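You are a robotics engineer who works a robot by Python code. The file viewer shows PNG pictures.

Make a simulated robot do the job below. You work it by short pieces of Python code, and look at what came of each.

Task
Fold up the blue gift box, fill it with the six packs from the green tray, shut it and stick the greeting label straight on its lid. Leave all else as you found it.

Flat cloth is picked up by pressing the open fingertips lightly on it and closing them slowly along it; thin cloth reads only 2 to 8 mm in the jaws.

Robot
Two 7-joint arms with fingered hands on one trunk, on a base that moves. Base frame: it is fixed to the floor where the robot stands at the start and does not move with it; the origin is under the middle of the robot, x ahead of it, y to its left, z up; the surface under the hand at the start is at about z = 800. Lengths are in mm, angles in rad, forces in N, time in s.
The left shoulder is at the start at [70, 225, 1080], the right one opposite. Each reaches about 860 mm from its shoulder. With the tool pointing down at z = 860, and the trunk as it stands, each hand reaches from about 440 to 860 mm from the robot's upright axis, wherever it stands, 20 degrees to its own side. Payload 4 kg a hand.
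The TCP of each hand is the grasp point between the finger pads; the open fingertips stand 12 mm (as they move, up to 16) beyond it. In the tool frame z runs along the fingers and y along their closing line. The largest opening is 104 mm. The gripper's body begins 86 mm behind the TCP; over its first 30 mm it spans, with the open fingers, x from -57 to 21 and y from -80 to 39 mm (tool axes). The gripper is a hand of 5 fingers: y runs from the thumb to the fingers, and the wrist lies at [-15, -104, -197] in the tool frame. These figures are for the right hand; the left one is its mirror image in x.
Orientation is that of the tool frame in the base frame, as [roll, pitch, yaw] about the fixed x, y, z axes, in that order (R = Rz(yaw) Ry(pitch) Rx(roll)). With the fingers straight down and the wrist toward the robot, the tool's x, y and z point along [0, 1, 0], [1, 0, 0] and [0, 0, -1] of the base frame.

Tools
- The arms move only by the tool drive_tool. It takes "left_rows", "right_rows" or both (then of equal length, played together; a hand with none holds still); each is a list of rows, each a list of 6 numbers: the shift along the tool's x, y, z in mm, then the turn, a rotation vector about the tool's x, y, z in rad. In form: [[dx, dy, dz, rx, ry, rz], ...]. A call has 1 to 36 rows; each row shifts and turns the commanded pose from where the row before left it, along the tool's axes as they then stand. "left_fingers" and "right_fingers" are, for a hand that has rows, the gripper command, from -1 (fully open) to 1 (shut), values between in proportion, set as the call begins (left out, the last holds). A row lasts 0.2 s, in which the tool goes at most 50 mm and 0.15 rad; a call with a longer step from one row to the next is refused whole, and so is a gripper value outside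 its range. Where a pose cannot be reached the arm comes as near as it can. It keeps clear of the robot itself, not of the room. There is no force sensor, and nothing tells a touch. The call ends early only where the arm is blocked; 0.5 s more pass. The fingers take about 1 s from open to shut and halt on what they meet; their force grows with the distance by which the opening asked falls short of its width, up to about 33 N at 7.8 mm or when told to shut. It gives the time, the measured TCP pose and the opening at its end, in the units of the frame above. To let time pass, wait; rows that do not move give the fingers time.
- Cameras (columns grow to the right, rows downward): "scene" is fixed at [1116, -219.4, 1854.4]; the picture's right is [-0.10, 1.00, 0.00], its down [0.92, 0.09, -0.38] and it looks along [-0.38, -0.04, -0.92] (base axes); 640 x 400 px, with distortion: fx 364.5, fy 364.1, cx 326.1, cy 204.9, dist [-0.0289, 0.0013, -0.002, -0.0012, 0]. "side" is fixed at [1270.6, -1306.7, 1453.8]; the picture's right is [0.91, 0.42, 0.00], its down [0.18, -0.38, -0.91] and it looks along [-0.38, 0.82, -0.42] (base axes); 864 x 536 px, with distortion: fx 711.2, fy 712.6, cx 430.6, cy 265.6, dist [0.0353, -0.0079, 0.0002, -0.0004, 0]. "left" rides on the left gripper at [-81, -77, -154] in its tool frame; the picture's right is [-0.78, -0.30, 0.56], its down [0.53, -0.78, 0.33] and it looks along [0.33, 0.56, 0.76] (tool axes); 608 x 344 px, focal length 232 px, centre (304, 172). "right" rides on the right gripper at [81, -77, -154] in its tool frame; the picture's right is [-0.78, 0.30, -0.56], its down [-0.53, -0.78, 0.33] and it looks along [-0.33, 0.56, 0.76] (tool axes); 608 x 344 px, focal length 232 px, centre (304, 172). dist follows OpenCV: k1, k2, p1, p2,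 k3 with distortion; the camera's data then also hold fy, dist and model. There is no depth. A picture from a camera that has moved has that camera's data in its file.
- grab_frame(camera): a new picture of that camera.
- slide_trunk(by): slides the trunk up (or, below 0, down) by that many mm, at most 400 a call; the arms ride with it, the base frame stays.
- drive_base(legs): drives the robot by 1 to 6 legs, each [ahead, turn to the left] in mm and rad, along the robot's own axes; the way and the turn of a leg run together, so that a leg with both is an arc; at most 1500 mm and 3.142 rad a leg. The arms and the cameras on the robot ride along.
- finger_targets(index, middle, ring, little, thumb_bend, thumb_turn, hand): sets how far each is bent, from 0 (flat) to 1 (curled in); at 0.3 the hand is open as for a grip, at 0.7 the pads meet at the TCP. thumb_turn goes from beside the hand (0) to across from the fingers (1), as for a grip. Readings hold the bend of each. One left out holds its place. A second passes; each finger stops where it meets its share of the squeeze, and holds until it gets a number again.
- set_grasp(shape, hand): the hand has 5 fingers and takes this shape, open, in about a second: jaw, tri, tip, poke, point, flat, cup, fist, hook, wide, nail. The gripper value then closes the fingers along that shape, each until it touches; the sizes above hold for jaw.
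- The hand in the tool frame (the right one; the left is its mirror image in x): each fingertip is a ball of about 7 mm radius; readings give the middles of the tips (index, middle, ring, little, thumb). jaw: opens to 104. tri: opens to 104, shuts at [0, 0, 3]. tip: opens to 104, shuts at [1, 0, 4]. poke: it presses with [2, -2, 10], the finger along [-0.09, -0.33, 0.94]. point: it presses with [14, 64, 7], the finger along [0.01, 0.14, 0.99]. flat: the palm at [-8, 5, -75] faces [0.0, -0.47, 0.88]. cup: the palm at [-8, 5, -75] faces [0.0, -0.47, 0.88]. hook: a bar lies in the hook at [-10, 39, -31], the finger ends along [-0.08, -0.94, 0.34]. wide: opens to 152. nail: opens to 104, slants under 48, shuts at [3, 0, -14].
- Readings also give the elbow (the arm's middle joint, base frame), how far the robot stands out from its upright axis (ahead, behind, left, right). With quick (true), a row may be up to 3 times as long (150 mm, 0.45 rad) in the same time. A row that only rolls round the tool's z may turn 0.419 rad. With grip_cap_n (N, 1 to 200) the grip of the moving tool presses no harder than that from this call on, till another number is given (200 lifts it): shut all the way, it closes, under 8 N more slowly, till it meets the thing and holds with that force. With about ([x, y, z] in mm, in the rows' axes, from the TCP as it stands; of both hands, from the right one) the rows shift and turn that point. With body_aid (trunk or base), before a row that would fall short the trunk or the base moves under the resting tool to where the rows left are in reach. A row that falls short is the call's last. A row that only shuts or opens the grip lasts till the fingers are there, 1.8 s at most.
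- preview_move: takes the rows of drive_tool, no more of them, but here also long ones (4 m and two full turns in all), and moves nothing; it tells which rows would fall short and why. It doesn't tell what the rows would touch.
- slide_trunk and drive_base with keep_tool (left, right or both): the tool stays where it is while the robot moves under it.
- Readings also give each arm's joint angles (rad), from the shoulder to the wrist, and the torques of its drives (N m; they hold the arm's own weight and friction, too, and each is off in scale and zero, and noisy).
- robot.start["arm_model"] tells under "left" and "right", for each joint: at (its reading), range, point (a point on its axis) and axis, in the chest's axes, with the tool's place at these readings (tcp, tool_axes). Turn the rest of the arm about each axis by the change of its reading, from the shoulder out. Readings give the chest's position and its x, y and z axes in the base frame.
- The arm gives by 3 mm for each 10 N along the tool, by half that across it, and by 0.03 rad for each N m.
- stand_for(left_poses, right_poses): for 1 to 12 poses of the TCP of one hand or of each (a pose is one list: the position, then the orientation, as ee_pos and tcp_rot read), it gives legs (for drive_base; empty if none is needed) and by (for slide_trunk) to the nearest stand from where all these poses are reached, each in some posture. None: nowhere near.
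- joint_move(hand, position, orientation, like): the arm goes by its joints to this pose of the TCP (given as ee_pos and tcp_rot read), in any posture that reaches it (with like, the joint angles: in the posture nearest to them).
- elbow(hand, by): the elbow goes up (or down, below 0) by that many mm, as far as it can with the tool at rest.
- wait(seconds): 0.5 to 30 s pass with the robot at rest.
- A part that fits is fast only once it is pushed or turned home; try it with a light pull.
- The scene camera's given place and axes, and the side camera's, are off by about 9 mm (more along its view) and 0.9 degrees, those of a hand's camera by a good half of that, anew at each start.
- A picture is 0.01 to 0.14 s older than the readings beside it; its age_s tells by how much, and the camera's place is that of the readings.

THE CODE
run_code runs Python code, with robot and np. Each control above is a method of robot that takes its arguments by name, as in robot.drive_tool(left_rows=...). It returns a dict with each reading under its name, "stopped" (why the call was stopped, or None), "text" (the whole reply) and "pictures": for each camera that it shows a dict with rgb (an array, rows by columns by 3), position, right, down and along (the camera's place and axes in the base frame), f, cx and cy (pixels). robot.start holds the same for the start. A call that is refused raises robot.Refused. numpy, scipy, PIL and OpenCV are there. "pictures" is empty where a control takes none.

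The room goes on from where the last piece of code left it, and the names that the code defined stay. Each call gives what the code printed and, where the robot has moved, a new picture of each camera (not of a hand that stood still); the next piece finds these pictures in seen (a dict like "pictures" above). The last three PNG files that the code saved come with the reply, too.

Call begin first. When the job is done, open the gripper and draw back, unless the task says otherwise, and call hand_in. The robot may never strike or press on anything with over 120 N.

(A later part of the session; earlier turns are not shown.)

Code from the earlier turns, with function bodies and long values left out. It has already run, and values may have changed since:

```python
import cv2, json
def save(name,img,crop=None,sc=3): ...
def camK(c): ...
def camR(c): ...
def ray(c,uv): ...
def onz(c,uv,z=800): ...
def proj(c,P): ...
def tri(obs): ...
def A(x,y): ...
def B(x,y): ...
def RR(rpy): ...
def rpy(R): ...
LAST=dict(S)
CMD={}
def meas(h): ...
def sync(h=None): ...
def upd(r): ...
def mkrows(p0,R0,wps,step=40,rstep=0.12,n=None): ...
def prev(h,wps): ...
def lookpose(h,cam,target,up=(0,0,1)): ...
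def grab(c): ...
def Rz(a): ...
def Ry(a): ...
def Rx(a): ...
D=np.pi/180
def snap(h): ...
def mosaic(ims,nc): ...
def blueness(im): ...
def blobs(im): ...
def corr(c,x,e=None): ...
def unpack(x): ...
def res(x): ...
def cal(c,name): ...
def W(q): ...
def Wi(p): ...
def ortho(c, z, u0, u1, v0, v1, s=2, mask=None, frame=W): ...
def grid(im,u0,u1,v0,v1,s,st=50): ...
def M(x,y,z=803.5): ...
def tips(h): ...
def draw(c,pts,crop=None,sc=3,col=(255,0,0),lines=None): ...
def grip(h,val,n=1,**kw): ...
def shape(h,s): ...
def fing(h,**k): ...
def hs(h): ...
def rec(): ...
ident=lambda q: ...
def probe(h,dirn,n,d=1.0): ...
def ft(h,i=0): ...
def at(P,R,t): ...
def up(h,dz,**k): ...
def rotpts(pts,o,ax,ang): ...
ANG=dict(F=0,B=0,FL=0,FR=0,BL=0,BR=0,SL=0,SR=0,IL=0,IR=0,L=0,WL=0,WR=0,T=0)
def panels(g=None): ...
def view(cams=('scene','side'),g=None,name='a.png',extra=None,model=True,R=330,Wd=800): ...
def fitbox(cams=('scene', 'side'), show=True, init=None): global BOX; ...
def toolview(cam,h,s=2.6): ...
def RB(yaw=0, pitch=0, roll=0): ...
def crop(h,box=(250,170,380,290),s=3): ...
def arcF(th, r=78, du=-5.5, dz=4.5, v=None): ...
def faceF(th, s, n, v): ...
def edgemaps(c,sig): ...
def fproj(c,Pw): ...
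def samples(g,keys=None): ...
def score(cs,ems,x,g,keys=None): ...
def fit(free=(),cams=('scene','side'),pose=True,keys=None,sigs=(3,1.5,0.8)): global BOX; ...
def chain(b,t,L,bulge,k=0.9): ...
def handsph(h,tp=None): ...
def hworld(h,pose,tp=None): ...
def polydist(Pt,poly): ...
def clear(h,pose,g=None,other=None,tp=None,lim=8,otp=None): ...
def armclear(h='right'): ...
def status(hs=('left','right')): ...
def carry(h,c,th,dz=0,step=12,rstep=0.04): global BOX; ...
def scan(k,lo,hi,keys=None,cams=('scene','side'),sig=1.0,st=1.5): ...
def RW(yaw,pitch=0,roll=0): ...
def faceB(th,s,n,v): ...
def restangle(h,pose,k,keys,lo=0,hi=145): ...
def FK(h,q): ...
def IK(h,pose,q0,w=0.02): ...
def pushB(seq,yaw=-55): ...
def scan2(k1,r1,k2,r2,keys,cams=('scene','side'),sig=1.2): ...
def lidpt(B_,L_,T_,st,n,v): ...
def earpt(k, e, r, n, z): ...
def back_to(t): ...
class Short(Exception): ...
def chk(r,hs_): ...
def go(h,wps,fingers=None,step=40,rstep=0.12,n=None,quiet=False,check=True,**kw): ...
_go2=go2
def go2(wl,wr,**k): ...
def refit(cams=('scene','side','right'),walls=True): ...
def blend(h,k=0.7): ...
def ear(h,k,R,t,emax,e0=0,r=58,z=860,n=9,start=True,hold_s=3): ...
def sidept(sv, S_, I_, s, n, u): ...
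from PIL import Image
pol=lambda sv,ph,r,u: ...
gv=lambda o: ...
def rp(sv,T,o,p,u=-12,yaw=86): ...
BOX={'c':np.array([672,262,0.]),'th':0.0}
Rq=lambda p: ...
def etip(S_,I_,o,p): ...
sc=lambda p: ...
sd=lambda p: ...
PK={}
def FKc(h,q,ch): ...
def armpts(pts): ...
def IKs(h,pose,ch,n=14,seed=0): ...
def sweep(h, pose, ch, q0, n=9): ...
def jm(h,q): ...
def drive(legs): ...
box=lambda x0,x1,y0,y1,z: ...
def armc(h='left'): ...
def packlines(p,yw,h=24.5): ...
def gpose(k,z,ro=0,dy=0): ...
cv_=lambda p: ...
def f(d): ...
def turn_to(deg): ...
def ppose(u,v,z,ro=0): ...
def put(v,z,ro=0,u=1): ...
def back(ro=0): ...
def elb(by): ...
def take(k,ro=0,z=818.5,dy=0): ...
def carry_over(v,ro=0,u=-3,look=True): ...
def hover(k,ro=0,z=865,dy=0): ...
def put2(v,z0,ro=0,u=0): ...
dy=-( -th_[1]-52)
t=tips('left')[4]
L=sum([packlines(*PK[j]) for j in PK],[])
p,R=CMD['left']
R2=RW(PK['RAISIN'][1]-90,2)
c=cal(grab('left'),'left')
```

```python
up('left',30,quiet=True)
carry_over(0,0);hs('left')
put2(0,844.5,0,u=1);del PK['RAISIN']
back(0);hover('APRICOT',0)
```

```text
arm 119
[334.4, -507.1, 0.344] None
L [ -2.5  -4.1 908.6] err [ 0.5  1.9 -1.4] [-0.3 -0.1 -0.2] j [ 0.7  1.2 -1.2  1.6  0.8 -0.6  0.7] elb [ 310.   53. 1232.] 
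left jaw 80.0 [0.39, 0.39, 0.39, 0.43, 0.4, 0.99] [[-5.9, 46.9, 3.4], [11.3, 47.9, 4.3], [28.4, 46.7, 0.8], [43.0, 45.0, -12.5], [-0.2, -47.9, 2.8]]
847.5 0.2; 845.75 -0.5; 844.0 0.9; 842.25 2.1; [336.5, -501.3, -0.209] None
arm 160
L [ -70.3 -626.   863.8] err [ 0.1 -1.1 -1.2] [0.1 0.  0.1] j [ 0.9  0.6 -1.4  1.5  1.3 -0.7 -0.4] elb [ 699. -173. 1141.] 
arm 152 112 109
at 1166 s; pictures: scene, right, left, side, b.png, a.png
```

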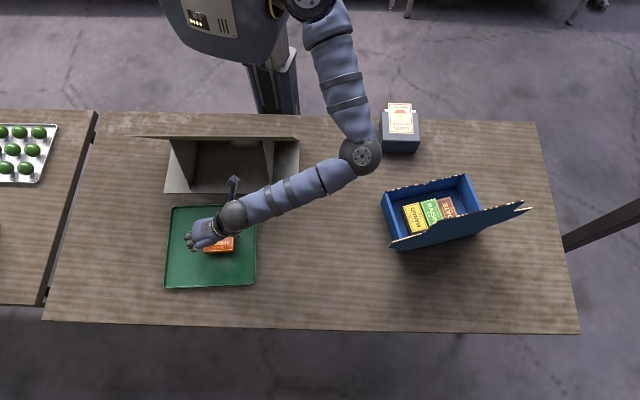

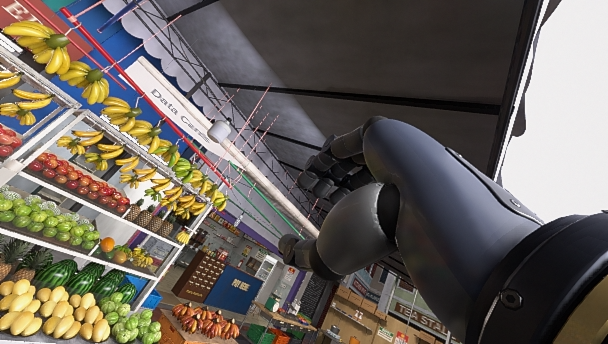

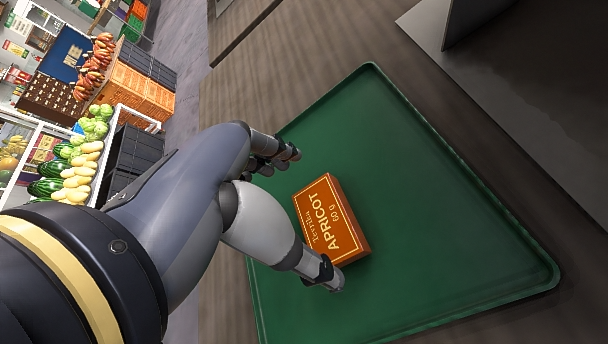

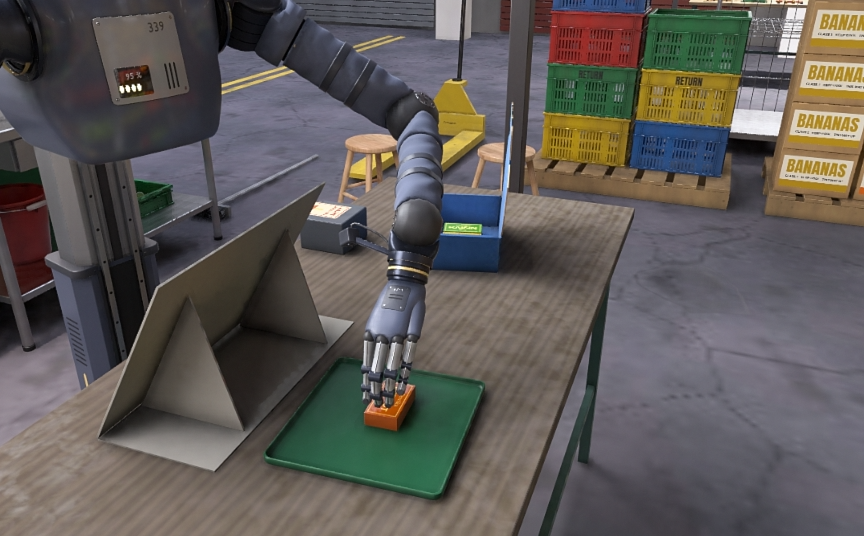

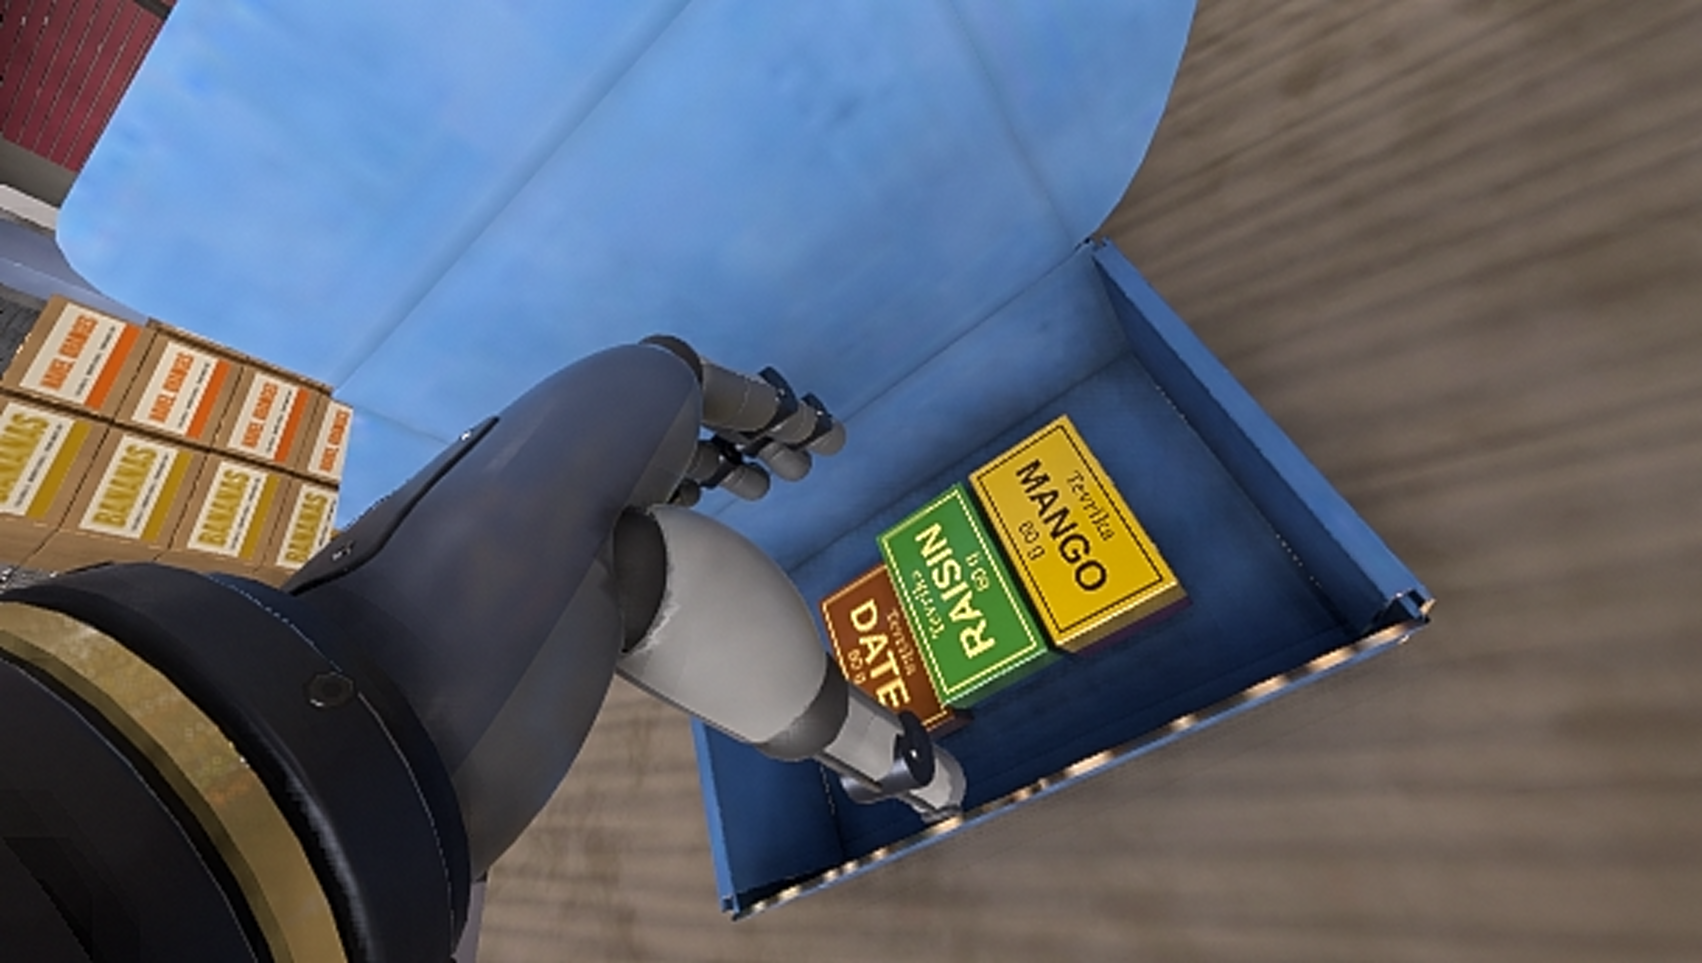

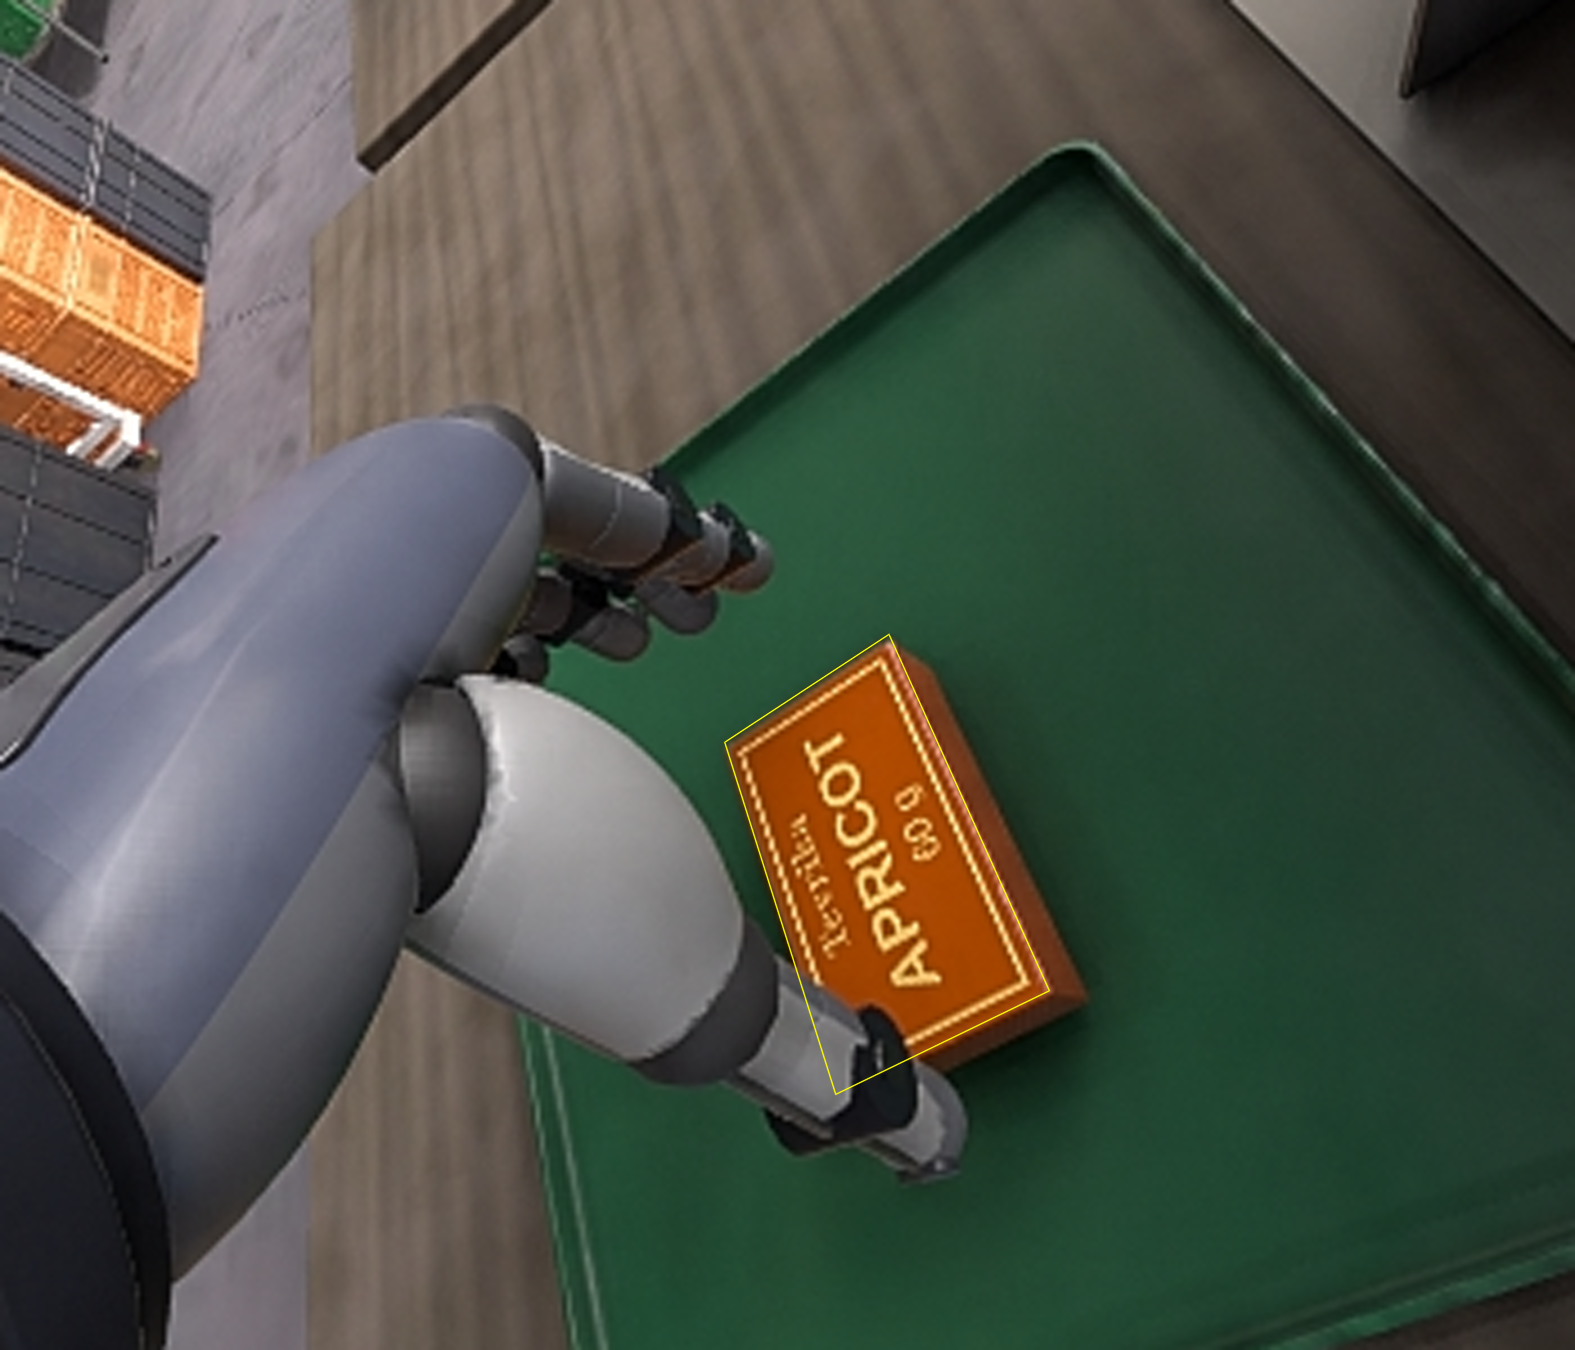

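```python
take('APRICOT',0,z=819)
carry_over(54.5,0)
put2(54.5,840.5,0,u=1);del PK['APRICOT']
go('left',[(W((-60,20,1000)),RB(0,0))])
c=cal(grab('left'),'left');Image.fromarray(draw(c,None,None,2.8)).save('a.png')
```

```text
arm 101
L [ -69.3 -624.6  819.3] err [1.  0.2 0.3] [0.1 0.  0. ] j [ 0.8  0.6 -1.4  1.4  1.3 -0.7 -0.5] elb [ 691. -188. 1126.] 
left jaw 83.2 [0.38, 0.38, 0.39, 0.42, 0.39, 0.99] [[-5.8, 49.4, 3.5], [10.3, 48.9, 3.9], [27.4, 48.2, 0.0], [42.9, 47.2, -13.4], [-0.3, -46.8, 3.1]]
arm 114
arm 118
[339.5, -502.6, 0.344] None
L [ -4.6  48.2 908.7] err [-1.6 -0.3 -1.3] [ 0.2 -0.2 -0.1] j [ 0.7  1.2 -1.1  1.5  1.  -0.5  0.4] elb [ 297.   52. 1233.] 
843.5 0.8; 841.75 -0.2; 840.0 -0.9; 838.25 0.5; 836.5 2.8; L [-61.4  20.3 999.5] err [-1.4  0.3 -0.5] [ 0.5 -0.2 -0. ] j [ 0.7  1.5 -1.   1.9  1.  -0.7  0.7] elb [ 239.   53. 1306.]
at 1189 s; pictures: scene, right, left, side, b.png, a.png
```

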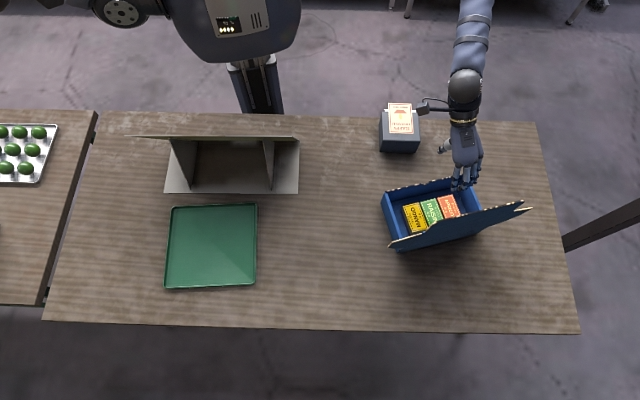

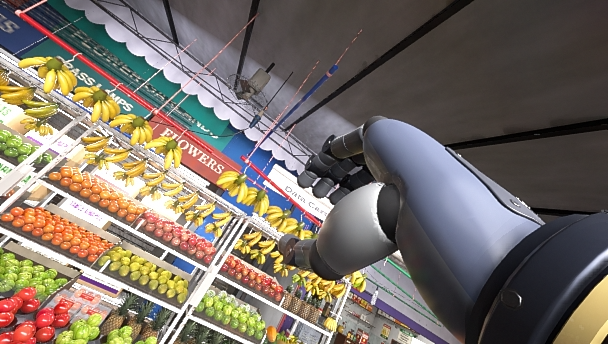

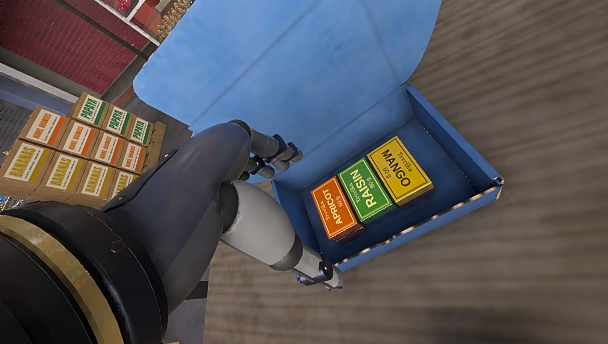

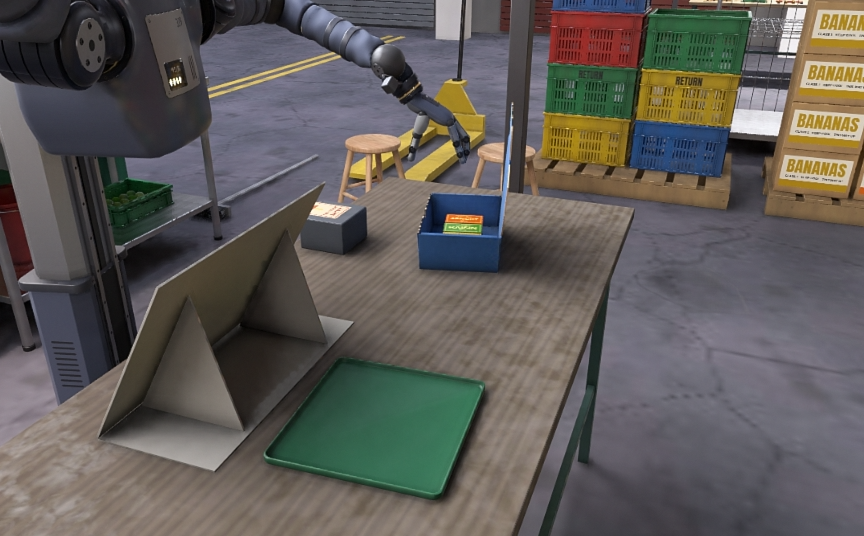

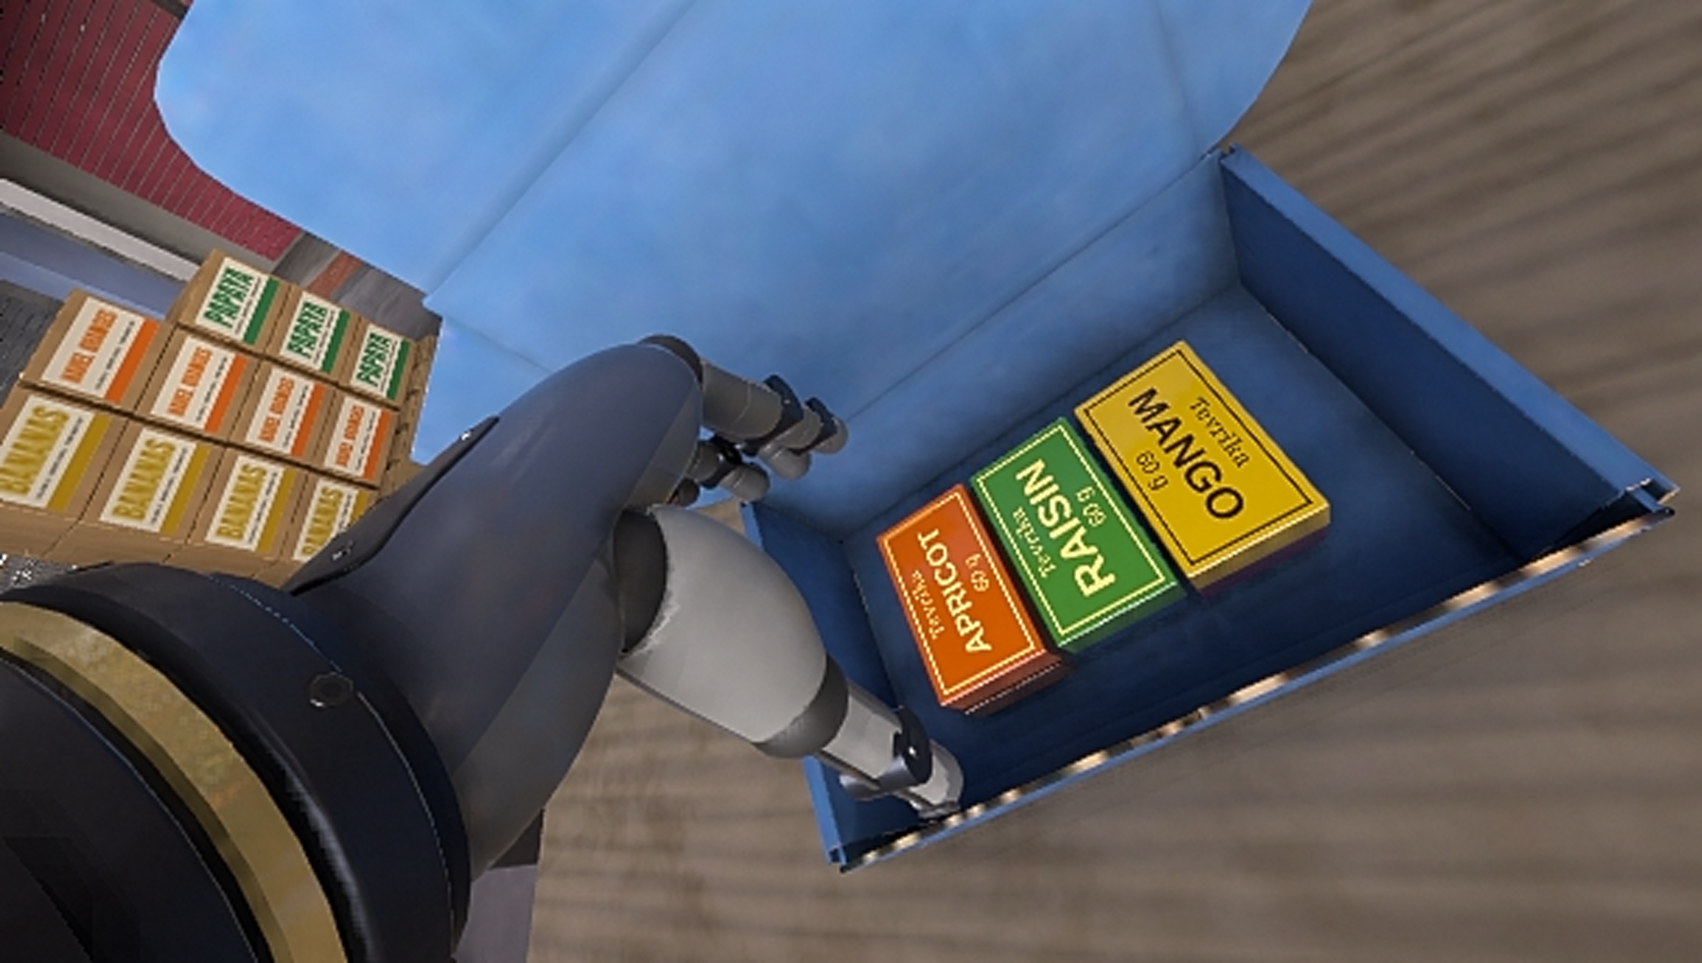

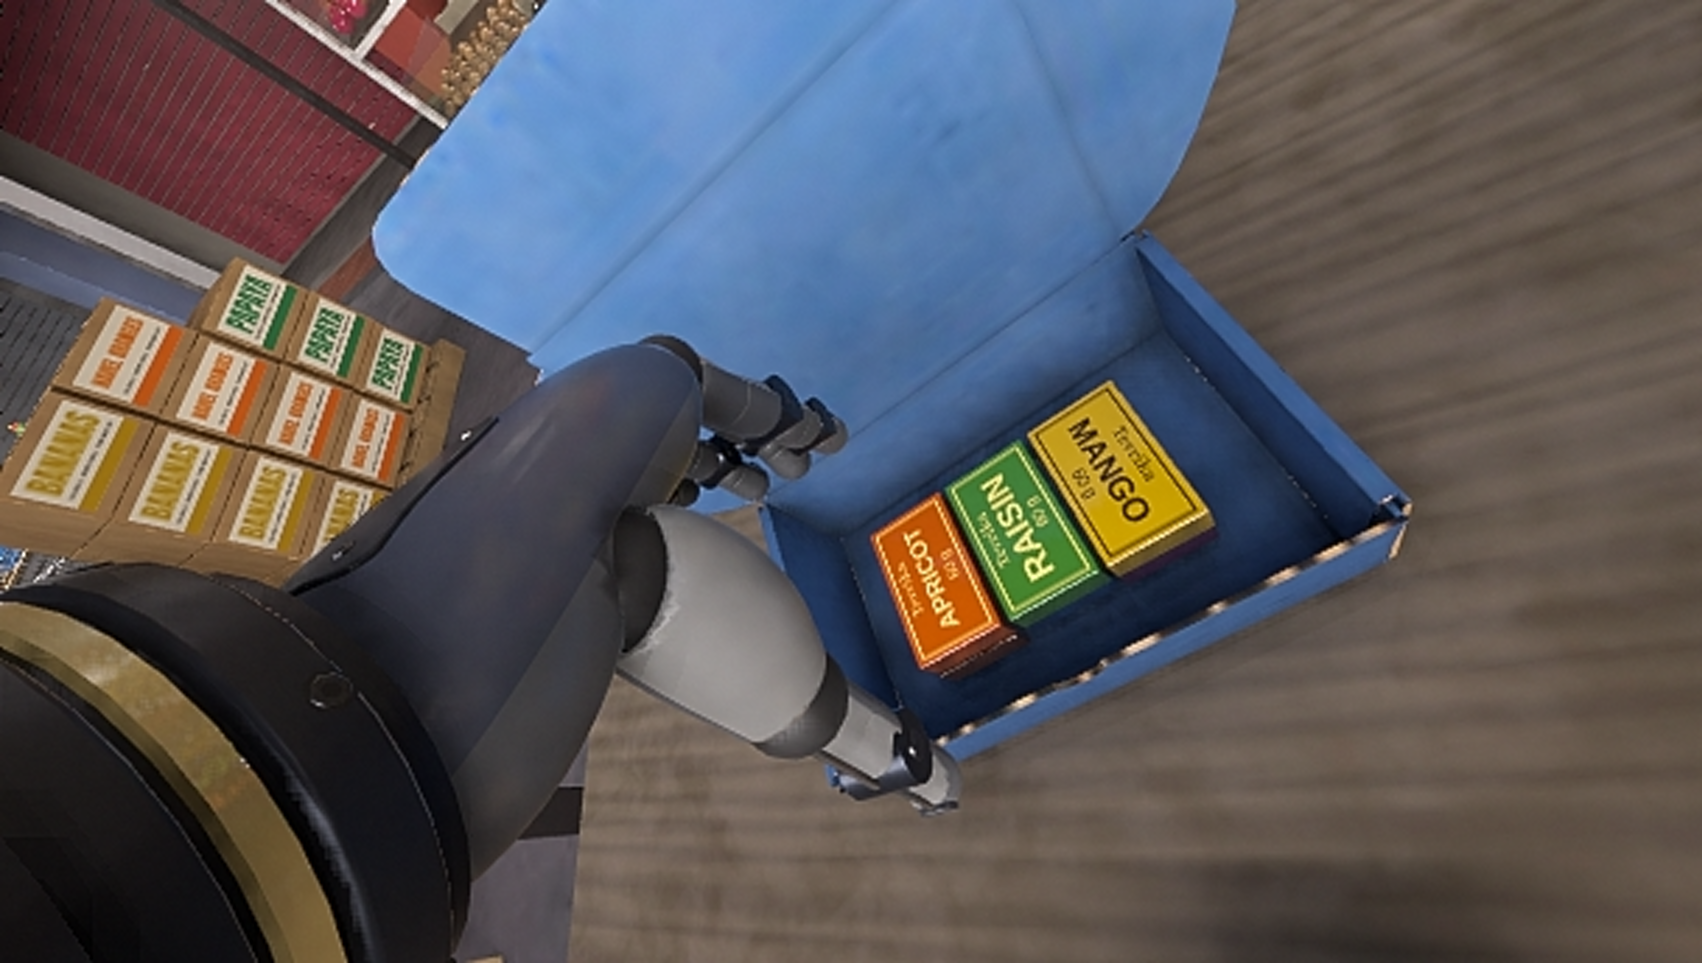

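```python
cs=cal(grab('scene'),'scene');print(onz(cs,[(213,12),(407,17),(568,23)],0).round())
x,y,h=LAST['robot x, y, heading'];C=Rz(h)
ch2=lambda v:np.array([x,y,0])+C@np.array(v,float)
wp=[(ch2((470,330,1060)),RW(h/D,5)),(ch2((510,200,1150)),RW(h/D-12,18)),(ch2((510,50,1215)),RW(h/D-20,25))]
print([Wi(w[0]).round() for w in wp])
r=prev('left',wp)
if 'every row' in r['text']: go('left',wp);print(LAST['stands out'])
```

```text
[[-1018. -1192.     0.]
 [-1104.   167.     0.]
 [-1178.  1313.     0.]]
[array([ -62.,  -87., 1060.]), array([ -21., -217., 1150.]), array([ -19., -367., 1215.])]
every row is in reach
left fingertips at the last pose, as now bent (base frame): [[854.0, -291.0, 1233.0], [855.0, -274.0, 1234.0], [854.0, -258.0, 1238.0], [845.0, -242.0, 1254.0], [751.0, -285.0, 1187.0]]
L [ -21.5 -369.6 1213.7] err [-2.3 -3.  -1.3] [ 0.4 -0.2 -0.2] j [ 1.1  0.6 -1.   2.3  0.5 -1.5  1. ] elb [ 508.  -10. 1218.] 
[593.0, 270.0, 480.0, 542.0]
at 1192 s; pictures: scene, left, side
```

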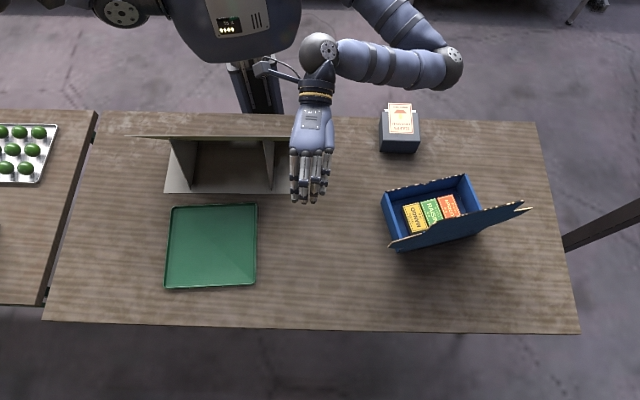

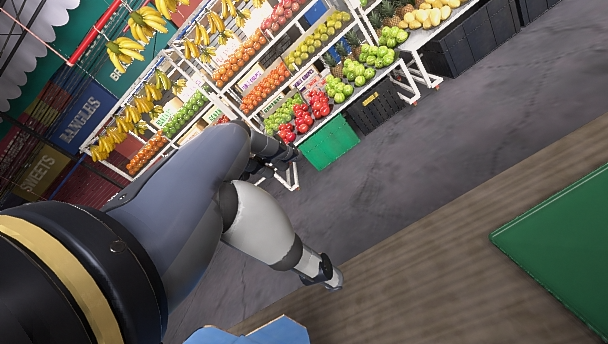

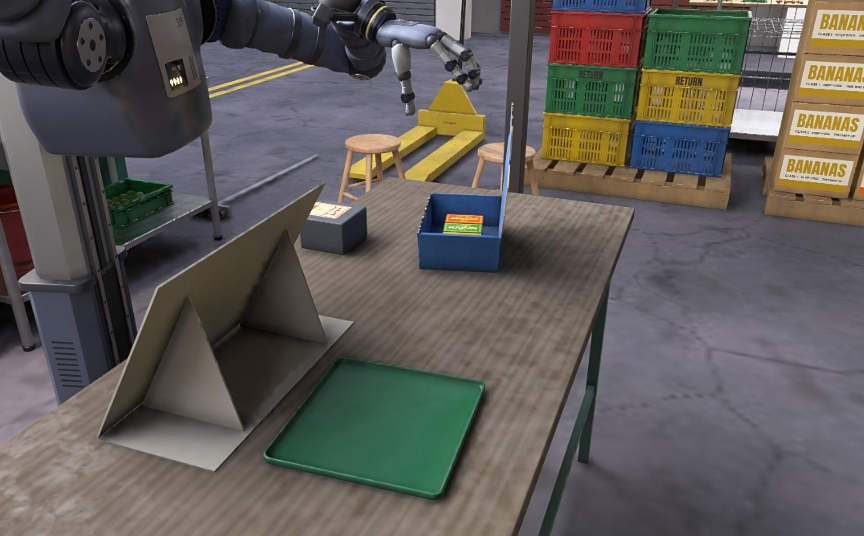

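```python
import inspect
print(BOX, ANG)
status()
```

```text
{'c': array([701. ,  69.2,   0. ]), 'th': np.float64(0.3332515904824058)} {'F': 87, 'B': 87, 'FL': 90, 'FR': 90, 'BL': 90, 'BR': 90, 'SL': 90, 'SR': 90, 'IL': 180, 'IR': 180, 'L': -1, 'WL': 0, 'WR': 0, 'T': 0}
L [ -21.5 -369.6 1213.7] err [-2.3 -3.  -1.3] [ 0.4 -0.2 -0.2] j [ 1.1  0.6 -1.   2.3  0.5 -1.5  1. ] elb [ 508.  -10. 1218.] 
R [  41.5 -726.1 1628. ] err [-0.1 -0.7  0.2] [-0.1  0.1 -0.1] j [-0.1  2.3  0.6  2.   0.3 -1.   1.8] elb [ 592. -901. 1552.] board 442
at 1192 s; pictures: none, as the robot has not moved
```

```python
a=grab('scene')['rgb'];b=grab('side')['rgb']
Image.fromarray(cv2.resize(a,None,fx=2,fy=2,interpolation=cv2.INTER_CUBIC)).save('a.png')
Image.fromarray(cv2.resize(b,None,fx=1.7,fy=1.7,interpolation=cv2.INTER_CUBIC)).save('b.png')
for k,v in LAST.items():
    if k not in('text',): print(k,v)
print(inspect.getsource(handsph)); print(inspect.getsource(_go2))
```

```text
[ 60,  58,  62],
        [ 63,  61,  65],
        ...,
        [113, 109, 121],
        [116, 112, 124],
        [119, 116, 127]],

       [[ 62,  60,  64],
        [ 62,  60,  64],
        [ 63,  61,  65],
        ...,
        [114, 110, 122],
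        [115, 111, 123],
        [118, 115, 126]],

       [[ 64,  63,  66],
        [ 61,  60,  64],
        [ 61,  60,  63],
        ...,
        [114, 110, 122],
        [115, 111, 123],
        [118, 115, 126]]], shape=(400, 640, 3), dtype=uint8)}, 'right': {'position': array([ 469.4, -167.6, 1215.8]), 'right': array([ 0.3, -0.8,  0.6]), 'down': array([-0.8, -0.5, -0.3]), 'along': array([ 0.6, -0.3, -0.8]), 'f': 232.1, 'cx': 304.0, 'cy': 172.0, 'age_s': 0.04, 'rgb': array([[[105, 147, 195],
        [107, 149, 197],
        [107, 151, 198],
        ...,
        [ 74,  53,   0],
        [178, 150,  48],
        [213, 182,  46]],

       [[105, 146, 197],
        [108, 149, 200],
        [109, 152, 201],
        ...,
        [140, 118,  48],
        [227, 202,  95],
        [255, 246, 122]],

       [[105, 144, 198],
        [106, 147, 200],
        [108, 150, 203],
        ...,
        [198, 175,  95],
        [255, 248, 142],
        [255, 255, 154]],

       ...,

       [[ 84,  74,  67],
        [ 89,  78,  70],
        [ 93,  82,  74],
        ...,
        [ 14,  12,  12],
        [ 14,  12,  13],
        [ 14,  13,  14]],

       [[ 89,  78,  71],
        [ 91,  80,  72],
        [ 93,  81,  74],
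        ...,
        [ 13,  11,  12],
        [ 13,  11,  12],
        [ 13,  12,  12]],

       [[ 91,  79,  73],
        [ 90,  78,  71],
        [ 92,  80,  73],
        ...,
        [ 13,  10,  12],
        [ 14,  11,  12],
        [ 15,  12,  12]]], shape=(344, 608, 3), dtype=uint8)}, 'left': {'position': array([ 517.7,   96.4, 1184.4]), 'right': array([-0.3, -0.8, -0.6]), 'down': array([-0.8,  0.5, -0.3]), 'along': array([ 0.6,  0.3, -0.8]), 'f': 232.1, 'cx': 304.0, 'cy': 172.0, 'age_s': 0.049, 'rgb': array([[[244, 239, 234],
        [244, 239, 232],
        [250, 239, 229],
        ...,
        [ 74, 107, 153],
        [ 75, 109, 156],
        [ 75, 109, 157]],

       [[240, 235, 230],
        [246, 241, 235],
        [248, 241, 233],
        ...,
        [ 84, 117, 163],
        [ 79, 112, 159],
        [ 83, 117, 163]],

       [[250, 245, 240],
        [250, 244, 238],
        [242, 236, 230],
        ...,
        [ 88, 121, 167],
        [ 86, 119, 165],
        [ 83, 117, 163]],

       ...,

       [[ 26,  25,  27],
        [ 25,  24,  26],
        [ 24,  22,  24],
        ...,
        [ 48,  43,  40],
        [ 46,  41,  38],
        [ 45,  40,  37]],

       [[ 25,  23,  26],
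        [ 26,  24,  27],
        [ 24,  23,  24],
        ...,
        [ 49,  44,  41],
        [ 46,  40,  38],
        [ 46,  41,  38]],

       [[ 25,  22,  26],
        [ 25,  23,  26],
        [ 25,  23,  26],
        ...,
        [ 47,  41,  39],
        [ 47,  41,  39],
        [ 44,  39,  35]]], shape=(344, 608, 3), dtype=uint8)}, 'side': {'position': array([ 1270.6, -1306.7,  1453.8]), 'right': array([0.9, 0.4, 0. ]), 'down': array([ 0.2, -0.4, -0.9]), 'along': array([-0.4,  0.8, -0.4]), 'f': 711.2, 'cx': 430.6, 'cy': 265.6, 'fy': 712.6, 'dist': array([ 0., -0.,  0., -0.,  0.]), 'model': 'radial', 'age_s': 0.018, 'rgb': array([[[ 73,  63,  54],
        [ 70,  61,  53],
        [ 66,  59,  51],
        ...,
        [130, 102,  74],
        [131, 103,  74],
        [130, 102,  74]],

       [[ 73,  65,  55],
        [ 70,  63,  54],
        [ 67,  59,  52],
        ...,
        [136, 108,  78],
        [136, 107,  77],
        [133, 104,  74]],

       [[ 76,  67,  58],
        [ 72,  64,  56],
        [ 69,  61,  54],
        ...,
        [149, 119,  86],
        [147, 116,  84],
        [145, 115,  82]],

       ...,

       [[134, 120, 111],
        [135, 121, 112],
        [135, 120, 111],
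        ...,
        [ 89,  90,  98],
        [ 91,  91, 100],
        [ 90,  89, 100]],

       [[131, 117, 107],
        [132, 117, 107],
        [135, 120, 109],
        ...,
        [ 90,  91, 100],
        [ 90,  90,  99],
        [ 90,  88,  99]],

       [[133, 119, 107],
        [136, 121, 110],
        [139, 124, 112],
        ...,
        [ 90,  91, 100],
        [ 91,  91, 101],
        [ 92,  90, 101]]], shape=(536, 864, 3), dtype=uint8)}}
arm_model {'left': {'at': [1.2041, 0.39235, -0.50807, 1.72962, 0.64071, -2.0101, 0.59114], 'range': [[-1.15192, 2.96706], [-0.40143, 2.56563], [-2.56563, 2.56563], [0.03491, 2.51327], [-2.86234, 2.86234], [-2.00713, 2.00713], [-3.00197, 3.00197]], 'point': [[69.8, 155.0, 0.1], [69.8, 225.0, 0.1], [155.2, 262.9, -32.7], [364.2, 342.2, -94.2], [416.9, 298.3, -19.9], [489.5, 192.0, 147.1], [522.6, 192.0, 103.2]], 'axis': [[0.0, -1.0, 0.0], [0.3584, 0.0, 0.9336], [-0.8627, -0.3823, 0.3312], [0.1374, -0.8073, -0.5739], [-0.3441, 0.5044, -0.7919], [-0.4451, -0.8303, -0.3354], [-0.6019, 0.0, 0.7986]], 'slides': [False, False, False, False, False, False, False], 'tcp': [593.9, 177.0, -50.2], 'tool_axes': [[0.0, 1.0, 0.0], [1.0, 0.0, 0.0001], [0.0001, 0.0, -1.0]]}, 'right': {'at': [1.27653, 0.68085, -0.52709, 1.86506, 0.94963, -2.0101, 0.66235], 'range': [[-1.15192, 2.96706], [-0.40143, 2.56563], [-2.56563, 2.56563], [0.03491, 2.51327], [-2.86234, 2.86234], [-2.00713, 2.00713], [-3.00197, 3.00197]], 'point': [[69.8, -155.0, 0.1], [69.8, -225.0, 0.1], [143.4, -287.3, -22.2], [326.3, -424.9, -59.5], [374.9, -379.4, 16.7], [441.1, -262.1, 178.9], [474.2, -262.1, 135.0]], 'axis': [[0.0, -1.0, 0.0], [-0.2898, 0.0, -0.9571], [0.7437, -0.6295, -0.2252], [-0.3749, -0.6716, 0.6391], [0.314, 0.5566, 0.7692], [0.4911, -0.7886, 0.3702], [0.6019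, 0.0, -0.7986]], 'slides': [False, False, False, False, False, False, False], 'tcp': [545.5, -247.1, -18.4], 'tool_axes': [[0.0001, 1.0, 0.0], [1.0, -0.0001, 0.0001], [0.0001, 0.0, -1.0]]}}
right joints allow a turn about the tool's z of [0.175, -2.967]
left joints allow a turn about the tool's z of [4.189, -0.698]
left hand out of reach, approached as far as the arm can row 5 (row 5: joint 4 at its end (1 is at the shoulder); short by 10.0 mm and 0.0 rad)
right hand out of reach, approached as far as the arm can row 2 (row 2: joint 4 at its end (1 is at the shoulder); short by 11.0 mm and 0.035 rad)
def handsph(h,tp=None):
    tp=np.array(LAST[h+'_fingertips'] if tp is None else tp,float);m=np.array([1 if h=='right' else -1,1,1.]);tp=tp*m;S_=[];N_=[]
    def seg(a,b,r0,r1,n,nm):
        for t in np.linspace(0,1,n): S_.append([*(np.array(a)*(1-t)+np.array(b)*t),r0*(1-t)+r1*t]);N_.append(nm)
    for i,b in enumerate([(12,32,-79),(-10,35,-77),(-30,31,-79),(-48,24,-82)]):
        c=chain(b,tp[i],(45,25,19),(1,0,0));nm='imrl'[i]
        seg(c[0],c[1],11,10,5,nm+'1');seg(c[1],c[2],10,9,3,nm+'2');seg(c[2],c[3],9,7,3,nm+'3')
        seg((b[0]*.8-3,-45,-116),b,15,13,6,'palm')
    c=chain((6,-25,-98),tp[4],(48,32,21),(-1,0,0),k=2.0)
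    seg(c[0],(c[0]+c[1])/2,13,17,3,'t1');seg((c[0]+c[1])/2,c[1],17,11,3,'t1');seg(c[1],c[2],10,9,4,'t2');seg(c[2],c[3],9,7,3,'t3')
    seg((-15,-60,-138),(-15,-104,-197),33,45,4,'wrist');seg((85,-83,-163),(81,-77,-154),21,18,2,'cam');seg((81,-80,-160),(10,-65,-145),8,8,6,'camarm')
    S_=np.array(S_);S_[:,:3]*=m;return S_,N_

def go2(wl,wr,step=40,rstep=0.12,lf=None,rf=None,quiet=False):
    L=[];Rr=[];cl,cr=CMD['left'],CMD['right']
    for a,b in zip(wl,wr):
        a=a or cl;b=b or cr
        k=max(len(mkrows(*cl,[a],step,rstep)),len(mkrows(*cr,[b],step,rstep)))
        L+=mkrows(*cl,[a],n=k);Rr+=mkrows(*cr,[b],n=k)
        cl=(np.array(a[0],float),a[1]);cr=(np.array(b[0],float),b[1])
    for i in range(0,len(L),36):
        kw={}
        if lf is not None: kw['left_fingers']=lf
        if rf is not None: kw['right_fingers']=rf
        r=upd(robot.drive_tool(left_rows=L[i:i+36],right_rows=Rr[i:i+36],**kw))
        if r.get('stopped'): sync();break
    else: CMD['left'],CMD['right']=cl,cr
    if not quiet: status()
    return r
at 1192 s; pictures: a.png, b.png
```

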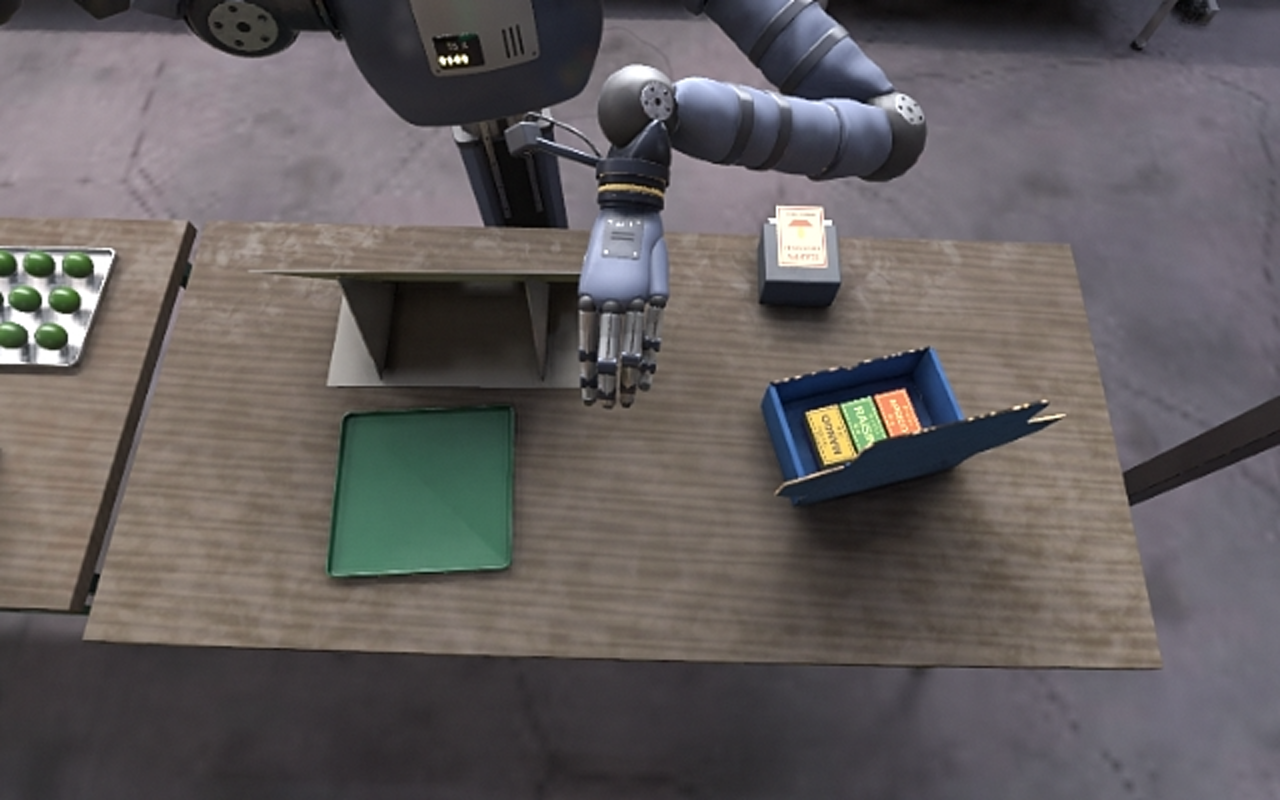

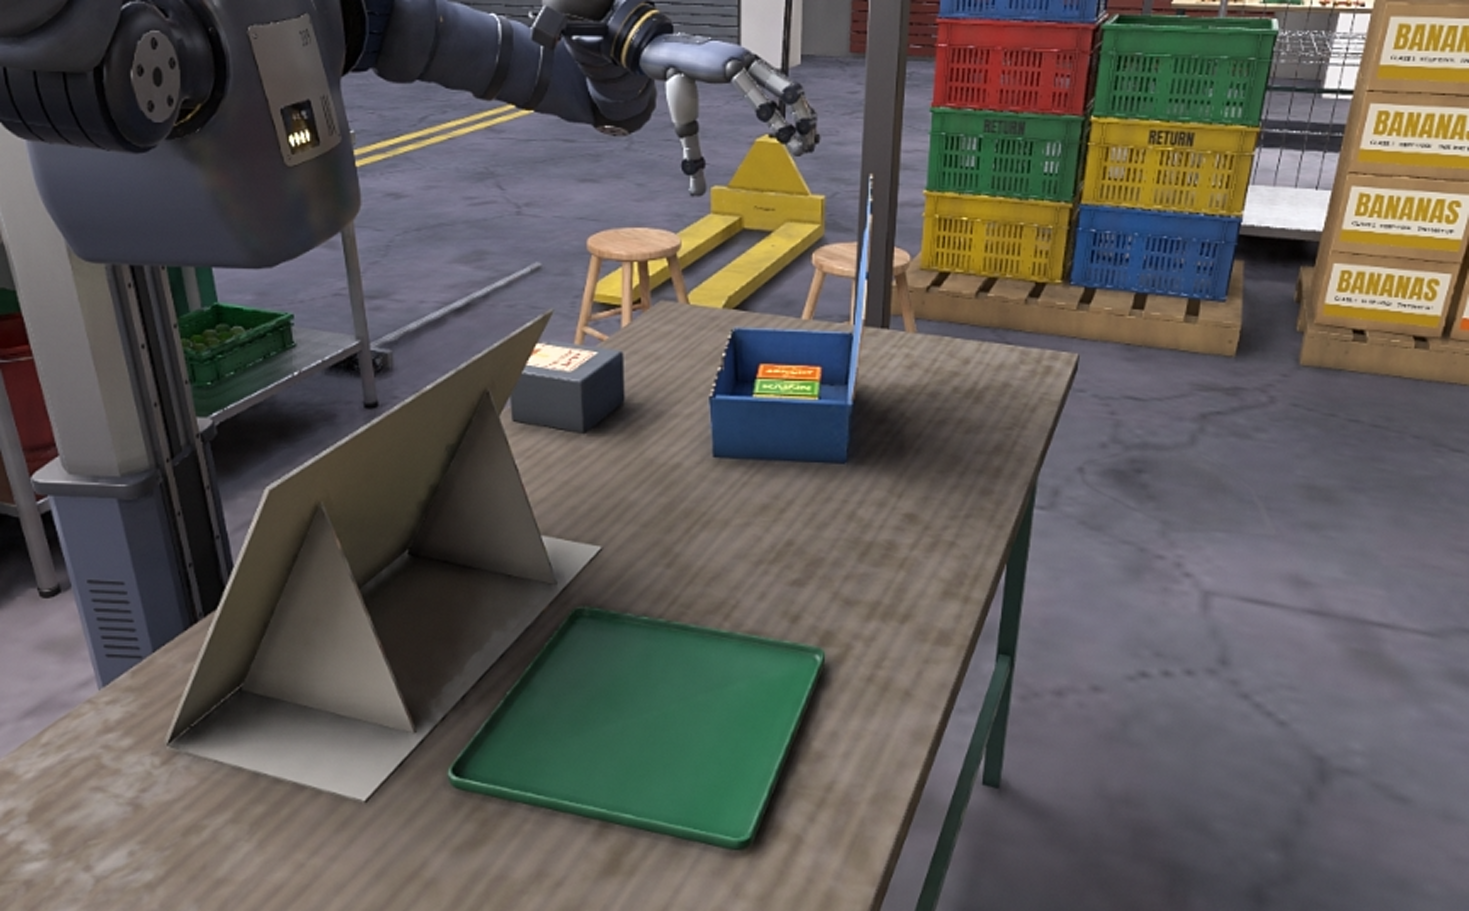

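```python
drive([[-235,0]])
turn_to(90)
print({k:LAST[k] for k in LAST if 'stands' in k or 'chest' in k})
```

```text
[114.3, -583.5, 0.35] None
[114.3, -585.9, 1.572] None
{'stands out': [592.0, 270.0, 478.0, 543.0], 'chest position': [116.1, -583.6, 1323.0], 'chest axes': [[-0.0011, 1.0, -0.0001], [-1.0, -0.0011, 0.0005], [0.0005, 0.0001, 1.0]]}
at 1198 s; pictures: scene, right, left, side
```

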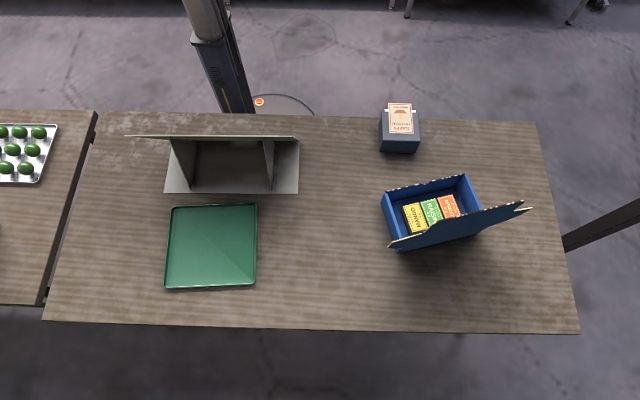

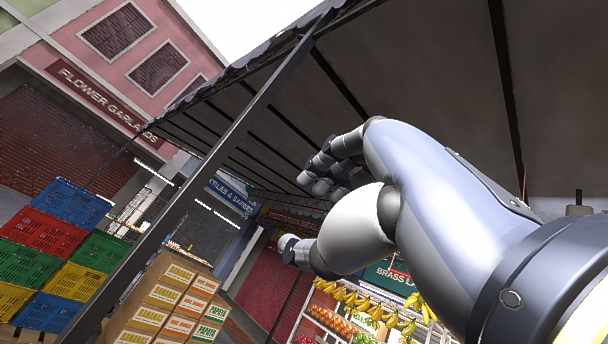

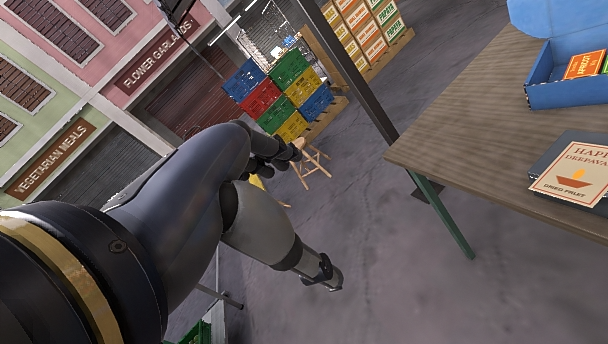

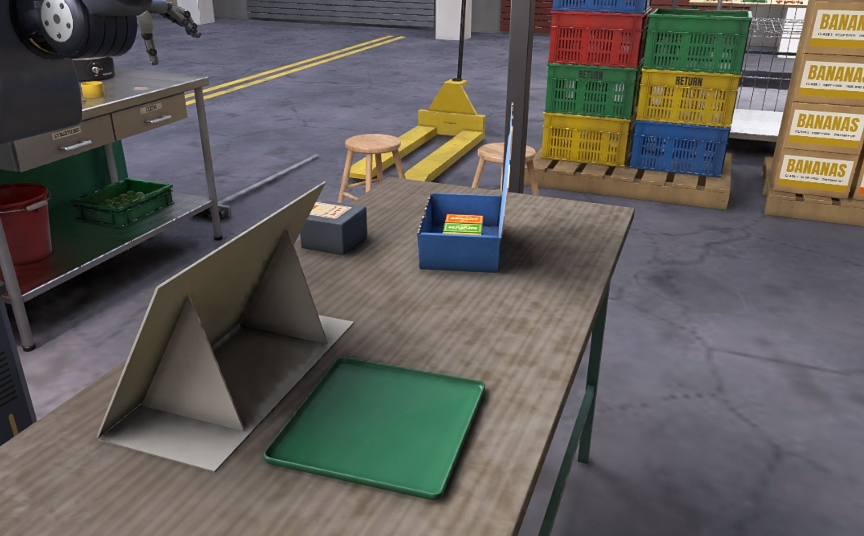

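```python
drive([[755,0]])
turn_to(0)
print({k:LAST[k] for k in LAST if 'stands' in k or 'chest' in k})
status()
```

```text
[114.6, 163.7, 1.568] None
[116.1, 165.2, 0.0] None
{'stands out': [592.0, 270.0, 478.0, 543.0], 'chest position': [115.0, 165.6, 1323.4], 'chest axes': [[1.0, 0.0026, -0.0001], [-0.0026, 1.0, 0.0003], [0.0001, -0.0003, 1.0]]}
L [ -21.7  160.3 1212.7] err [0. 0. 0.] [0. 0. 0.] j [ 1.1  0.6 -1.   2.3  0.5 -1.5  1. ] elb [ 440.  568. 1217.] 
R [ -83.6 -197.9 1628. ] err [0. 0. 0.] [0. 0. 0.] j [-0.1  2.3  0.6  2.   0.3 -1.   1.8] elb [ 224. -296. 1552.] board 518
at 1207 s; pictures: scene, right, left, side
```

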